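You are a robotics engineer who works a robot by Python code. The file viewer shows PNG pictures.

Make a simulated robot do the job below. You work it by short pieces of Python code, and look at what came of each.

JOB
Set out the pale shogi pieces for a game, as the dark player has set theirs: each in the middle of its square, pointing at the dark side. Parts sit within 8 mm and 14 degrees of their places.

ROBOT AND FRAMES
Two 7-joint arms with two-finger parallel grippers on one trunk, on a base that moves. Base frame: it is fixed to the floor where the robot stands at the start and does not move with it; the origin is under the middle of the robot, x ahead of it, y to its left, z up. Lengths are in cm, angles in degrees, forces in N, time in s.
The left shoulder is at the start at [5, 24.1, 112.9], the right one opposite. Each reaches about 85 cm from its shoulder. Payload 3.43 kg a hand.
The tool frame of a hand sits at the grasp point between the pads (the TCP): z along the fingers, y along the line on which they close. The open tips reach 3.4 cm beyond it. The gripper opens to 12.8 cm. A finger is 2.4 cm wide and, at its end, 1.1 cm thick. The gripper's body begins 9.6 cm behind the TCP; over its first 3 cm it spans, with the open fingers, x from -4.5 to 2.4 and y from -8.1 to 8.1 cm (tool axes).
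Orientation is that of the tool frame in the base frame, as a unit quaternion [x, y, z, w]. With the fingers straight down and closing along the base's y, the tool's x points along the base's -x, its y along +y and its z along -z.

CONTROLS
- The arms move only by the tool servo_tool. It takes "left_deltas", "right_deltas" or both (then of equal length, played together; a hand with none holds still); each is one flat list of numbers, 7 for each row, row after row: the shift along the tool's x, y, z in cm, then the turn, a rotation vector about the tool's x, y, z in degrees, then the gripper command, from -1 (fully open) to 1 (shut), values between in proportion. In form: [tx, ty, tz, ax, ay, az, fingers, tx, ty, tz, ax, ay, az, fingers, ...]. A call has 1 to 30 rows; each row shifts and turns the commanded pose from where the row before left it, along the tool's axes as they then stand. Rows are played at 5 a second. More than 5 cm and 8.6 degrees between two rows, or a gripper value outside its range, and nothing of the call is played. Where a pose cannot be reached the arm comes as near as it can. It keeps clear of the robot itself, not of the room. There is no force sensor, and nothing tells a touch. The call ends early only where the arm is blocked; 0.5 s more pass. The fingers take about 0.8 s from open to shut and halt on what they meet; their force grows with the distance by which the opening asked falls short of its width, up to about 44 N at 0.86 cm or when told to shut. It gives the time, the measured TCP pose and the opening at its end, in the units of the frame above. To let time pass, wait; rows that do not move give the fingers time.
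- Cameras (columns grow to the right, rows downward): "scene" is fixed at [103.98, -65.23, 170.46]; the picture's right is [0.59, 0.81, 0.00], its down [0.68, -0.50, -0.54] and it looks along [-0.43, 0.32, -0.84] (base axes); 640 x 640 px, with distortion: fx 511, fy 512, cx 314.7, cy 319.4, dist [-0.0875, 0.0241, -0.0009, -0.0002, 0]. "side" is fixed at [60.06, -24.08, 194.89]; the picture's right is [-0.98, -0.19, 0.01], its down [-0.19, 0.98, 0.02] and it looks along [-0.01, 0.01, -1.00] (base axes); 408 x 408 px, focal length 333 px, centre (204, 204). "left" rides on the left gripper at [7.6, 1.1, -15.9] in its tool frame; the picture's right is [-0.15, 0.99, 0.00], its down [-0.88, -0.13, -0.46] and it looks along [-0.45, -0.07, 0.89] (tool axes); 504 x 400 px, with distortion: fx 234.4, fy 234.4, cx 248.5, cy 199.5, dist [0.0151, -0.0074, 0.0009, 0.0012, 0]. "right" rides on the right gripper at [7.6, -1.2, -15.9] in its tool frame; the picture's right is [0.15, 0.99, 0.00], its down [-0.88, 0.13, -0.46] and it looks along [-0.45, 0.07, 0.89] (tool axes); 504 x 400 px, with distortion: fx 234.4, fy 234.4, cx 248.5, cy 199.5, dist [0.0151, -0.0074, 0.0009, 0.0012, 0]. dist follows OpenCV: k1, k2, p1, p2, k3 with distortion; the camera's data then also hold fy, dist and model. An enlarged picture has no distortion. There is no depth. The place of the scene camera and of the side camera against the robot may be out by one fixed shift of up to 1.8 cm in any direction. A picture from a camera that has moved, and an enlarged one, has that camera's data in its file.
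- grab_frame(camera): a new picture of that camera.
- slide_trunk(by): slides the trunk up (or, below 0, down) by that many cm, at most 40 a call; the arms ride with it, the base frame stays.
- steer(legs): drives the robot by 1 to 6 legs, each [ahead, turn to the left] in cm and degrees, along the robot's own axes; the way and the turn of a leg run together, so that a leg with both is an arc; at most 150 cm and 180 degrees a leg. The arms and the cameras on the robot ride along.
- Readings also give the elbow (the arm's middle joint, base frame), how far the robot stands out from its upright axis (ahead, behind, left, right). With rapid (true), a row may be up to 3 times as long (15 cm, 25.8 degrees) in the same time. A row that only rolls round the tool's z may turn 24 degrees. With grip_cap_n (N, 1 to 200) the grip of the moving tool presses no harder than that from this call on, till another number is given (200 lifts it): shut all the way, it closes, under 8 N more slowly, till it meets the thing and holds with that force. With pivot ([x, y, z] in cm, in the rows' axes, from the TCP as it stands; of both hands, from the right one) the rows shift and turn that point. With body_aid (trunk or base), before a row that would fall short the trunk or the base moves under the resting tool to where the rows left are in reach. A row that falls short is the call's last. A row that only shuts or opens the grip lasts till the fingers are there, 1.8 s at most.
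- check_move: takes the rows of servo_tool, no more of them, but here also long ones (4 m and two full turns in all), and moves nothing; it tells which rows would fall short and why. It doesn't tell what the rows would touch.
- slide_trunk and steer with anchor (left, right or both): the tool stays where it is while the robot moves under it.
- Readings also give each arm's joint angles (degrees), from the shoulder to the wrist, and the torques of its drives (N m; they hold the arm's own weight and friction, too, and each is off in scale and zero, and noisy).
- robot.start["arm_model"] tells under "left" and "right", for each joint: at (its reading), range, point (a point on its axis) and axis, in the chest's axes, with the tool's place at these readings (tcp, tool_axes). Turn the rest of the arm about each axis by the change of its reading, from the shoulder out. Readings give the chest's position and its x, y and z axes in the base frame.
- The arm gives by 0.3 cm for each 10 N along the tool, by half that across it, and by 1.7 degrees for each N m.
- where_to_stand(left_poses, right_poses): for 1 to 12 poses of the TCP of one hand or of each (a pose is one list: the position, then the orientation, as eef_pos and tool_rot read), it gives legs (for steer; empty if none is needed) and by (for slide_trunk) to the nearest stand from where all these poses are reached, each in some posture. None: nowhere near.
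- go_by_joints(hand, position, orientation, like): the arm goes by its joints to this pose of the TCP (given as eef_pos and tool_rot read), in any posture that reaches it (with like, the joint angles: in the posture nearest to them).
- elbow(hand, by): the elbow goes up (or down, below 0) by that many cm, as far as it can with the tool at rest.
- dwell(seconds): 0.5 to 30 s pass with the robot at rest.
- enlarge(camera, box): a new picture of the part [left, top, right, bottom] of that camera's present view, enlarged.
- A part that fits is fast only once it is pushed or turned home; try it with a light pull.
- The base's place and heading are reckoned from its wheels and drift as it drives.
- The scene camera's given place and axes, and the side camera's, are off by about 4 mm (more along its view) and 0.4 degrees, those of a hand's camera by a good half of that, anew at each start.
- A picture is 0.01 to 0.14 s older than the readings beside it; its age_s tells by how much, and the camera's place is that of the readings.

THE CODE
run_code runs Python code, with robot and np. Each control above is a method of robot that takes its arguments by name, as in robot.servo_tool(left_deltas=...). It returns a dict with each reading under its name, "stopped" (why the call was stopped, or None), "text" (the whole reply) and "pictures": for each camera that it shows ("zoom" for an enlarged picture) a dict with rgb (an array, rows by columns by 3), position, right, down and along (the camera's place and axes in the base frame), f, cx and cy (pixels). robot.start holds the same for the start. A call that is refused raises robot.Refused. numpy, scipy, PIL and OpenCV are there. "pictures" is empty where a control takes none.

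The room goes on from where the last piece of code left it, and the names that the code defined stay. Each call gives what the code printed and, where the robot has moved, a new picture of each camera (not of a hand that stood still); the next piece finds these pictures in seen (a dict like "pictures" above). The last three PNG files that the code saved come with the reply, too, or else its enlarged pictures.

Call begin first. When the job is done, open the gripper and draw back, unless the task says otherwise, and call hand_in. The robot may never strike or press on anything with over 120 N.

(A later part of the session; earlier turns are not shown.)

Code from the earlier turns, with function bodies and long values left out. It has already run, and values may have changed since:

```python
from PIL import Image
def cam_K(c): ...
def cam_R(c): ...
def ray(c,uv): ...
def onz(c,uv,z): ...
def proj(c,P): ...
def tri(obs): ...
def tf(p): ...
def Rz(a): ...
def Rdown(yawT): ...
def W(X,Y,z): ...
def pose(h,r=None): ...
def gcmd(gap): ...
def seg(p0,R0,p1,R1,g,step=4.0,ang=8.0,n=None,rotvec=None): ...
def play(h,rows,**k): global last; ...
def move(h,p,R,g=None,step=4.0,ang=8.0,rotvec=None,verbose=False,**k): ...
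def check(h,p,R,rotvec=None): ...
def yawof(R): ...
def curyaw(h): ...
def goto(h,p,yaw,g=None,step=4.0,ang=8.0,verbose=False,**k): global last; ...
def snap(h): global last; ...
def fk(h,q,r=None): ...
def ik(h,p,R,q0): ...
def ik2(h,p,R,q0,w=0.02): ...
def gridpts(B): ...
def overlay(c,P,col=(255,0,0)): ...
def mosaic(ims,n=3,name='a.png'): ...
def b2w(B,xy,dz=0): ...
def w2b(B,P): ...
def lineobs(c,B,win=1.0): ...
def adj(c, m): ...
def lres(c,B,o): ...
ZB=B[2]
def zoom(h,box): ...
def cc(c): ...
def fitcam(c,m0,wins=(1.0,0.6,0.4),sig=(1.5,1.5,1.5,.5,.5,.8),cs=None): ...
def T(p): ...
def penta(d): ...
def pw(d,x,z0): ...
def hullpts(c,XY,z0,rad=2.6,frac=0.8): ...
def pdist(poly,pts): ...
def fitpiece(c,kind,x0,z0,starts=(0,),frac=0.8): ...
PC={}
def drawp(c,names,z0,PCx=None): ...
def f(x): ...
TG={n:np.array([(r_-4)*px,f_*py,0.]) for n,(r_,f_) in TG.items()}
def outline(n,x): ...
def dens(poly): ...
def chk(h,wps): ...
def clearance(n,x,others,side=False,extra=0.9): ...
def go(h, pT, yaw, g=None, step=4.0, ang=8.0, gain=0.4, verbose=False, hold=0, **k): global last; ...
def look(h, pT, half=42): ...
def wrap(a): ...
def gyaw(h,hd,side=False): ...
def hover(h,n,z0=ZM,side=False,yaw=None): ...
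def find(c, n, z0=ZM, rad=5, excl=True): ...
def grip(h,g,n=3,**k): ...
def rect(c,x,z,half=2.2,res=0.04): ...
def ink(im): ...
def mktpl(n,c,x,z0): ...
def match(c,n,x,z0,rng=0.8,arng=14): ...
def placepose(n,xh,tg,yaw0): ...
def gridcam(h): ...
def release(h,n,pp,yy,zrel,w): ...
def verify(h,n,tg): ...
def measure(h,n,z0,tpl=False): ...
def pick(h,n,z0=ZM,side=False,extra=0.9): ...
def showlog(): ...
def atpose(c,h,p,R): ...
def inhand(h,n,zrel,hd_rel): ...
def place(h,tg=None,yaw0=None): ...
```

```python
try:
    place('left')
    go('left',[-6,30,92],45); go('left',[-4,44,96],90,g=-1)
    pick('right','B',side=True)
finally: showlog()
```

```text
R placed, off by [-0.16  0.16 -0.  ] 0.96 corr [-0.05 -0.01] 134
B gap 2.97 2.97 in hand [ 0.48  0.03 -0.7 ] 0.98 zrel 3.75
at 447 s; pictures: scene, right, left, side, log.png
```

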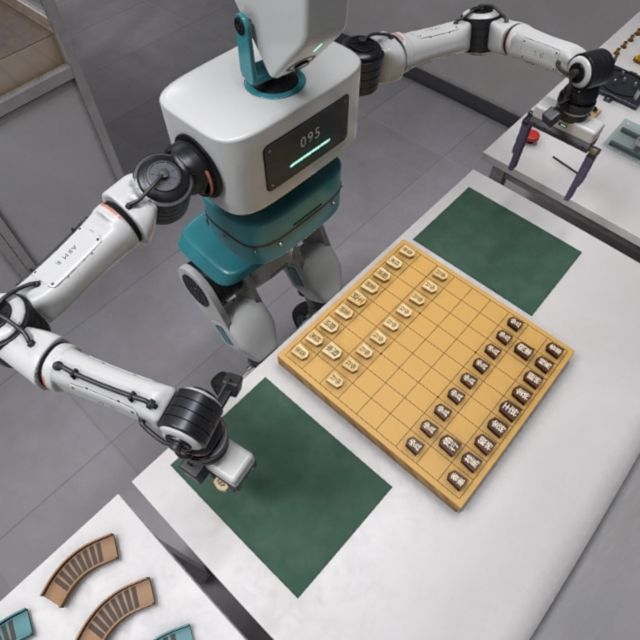

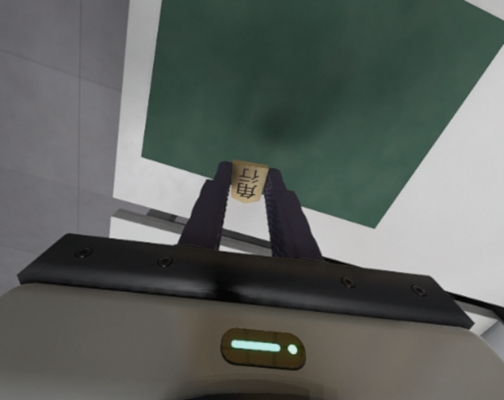

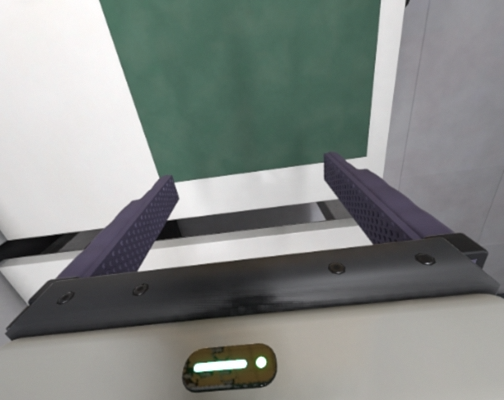

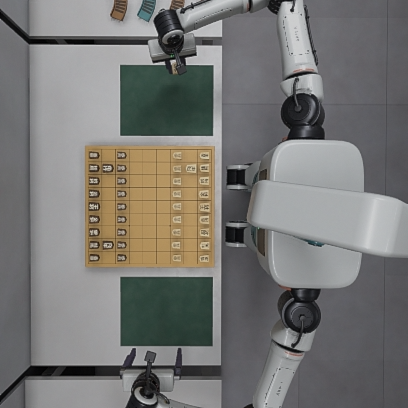

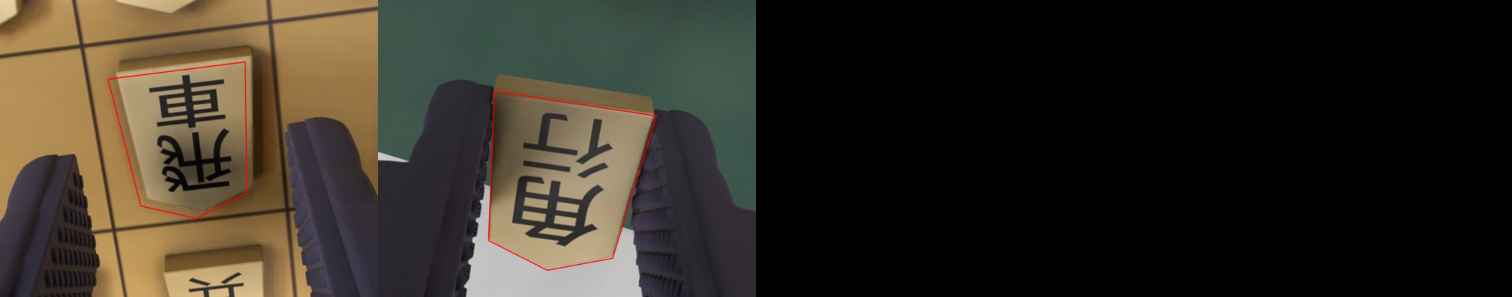

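```python
try:
    place('right')
    go('right',[-10,-10,93],0); go('right',[-6,-40,96],0,g=-1)
finally: showlog()
last=robot.dwell(seconds=2)
zs=[cc(zoom('side',b)) for b in ([150,142,222,214],[150,199,222,271])]
zb=cc(zoom('side',[76,138,222,276]))
m,no,e=fitcam(zb,np.zeros(6),wins=(0.6,0.4),sig=(.2,.2,.2,.1,.1,.1)); print('board vs start',m,no,e)
for n,tg in TG.items():
    x,sc=match(adj(zs[0 if tg[1]<=0 else 1],m),n,tg,ZB); print(n,x-tg,round(float(np.hypot(*(x-tg)[:2])),2),sc)
top=rect(adj(zb,m),[0,0,0],ZB+1.0,half=23,res=0.05)[::-1,::-1]
Image.fromarray(top).save('a.png')
Image.fromarray(zoom('scene',[270,230,580,520])['rgb']).save('b.png')
print(last['left_finger_gap'],last['right_finger_gap'])
```

```text
B placed, off by [-0.08 -0.04  0.7 ] 0.99 corr [-0.04 -0.09] 133
board vs start [-0.01  0.    0.    0.    0.    0.  ] 369 0.012127882496486109
K [ 0.    0.12 -0.  ] 0.12 0.99
G1 [ 0.24  0.08 -0.  ] 0.25 0.99
G2 [0.04 0.04 1.4 ] 0.06 0.99
S1 [ 0.12 -0.04 -0.  ] 0.13 0.98
S2 [-0.04 -0.08 -0.7 ] 0.09 0.99
N1 [-0.16  0.04 -0.  ] 0.16 0.98
N2 [0.  0.  0.7] 0.0 0.98
L1 [ 0.    0.08 -0.  ] 0.08 0.99
L2 [0.08 0.12 0.7 ] 0.14 0.98
B [-0.08 -0.08  0.7 ] 0.11 1.0
R [-0.2  0.2 -0. ] 0.28 0.98
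P1 [-0.12  0.12 -0.  ] 0.17 0.97
P2 [-0.08  0.24 -0.  ] 0.25 0.99
P3 [-0.04  0.04  0.7 ] 0.06 0.99
P4 [ 0.   -0.04 -0.  ] 0.04 0.97
P5 [-0.08 -0.08  0.7 ] 0.11 0.98
P6 [-0.08 -0.08  0.7 ] 0.11 0.97
P7 [ 0.12 -0.08 -0.  ] 0.14 0.98
P8 [ 0.24 -0.08 -0.  ] 0.25 0.99
P9 [ 0.   -0.12  1.4 ] 0.12 0.97
12.8 12.79
at 461 s; pictures: scene, right, side, log.png, a.png, b.png
```

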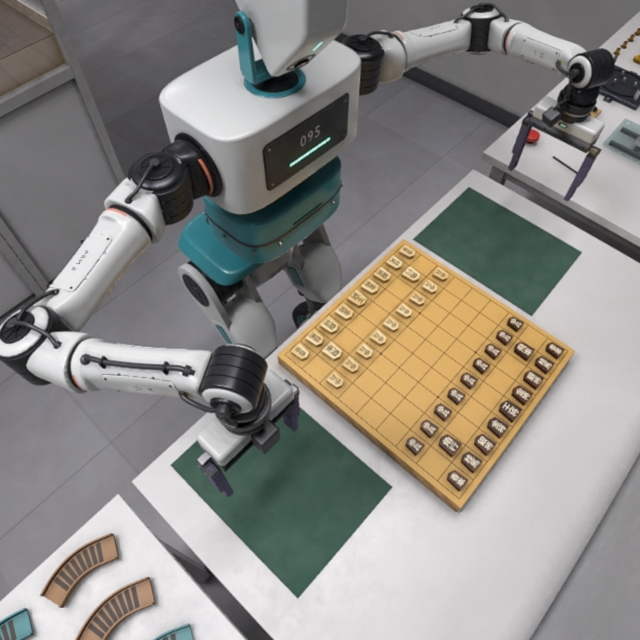

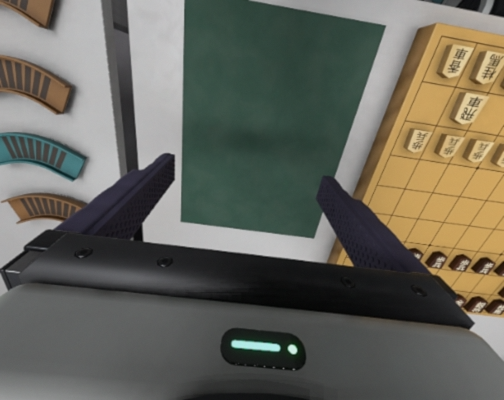

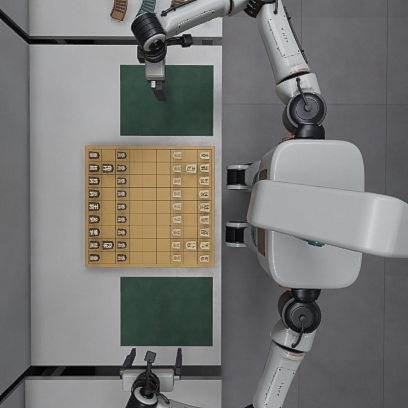

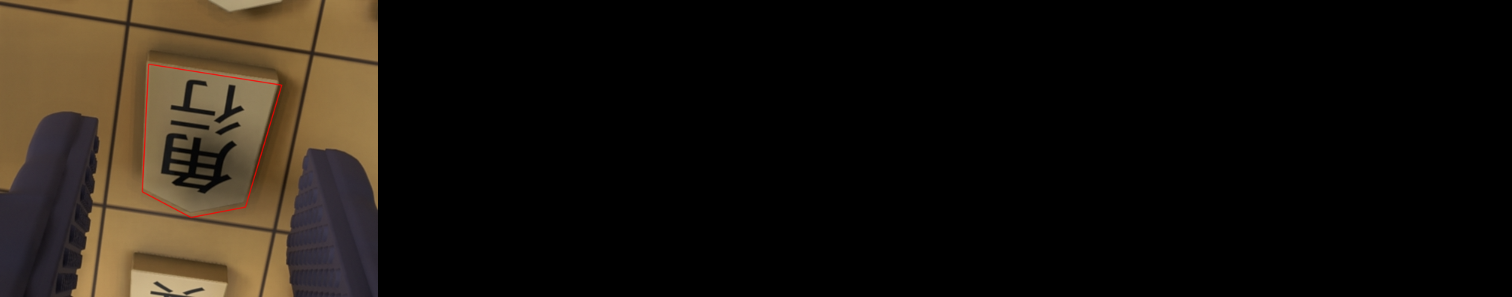

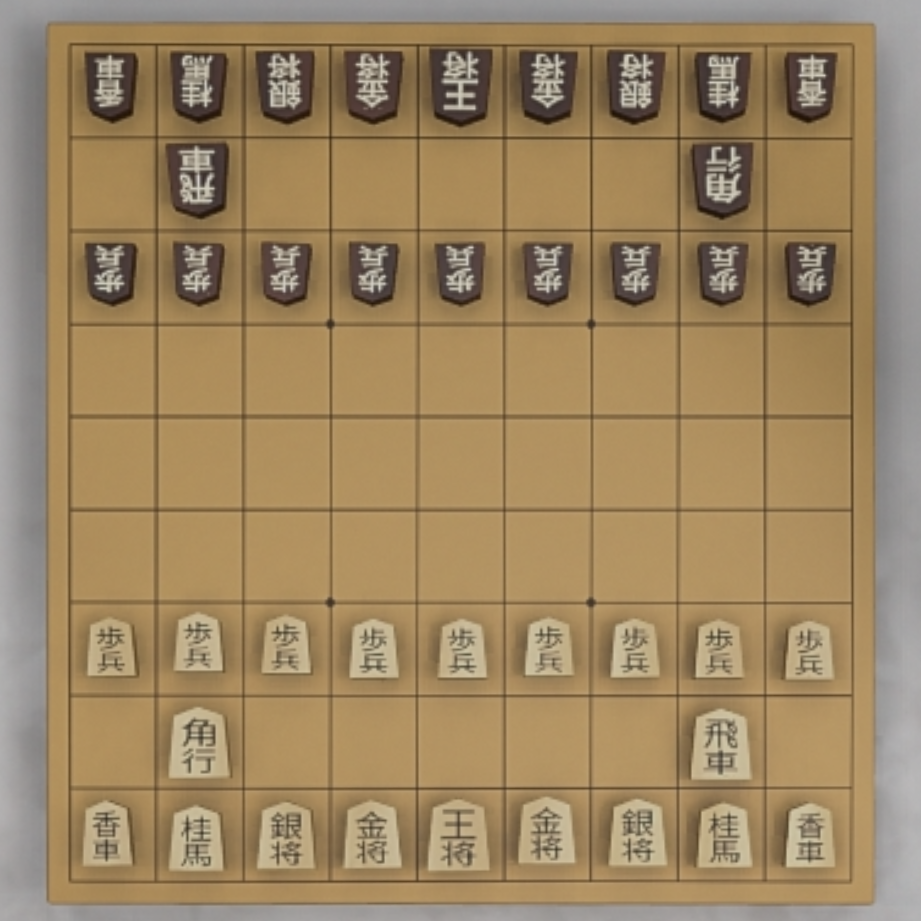

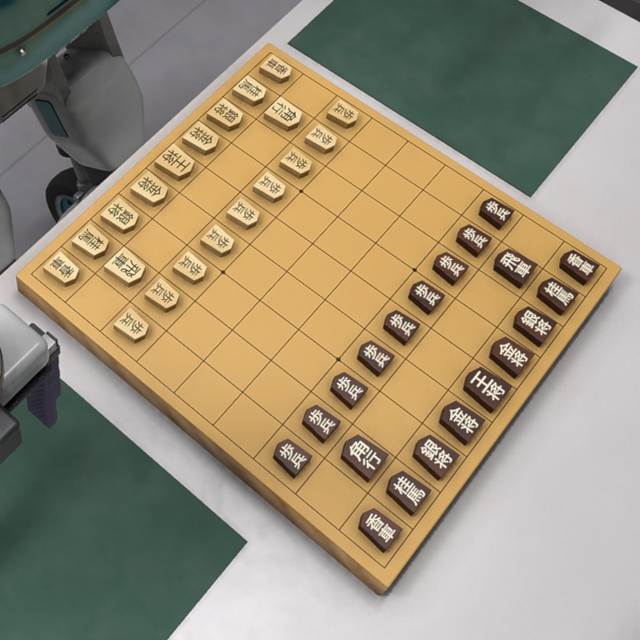

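Request:
hand_in()

```text
Handed in.
```

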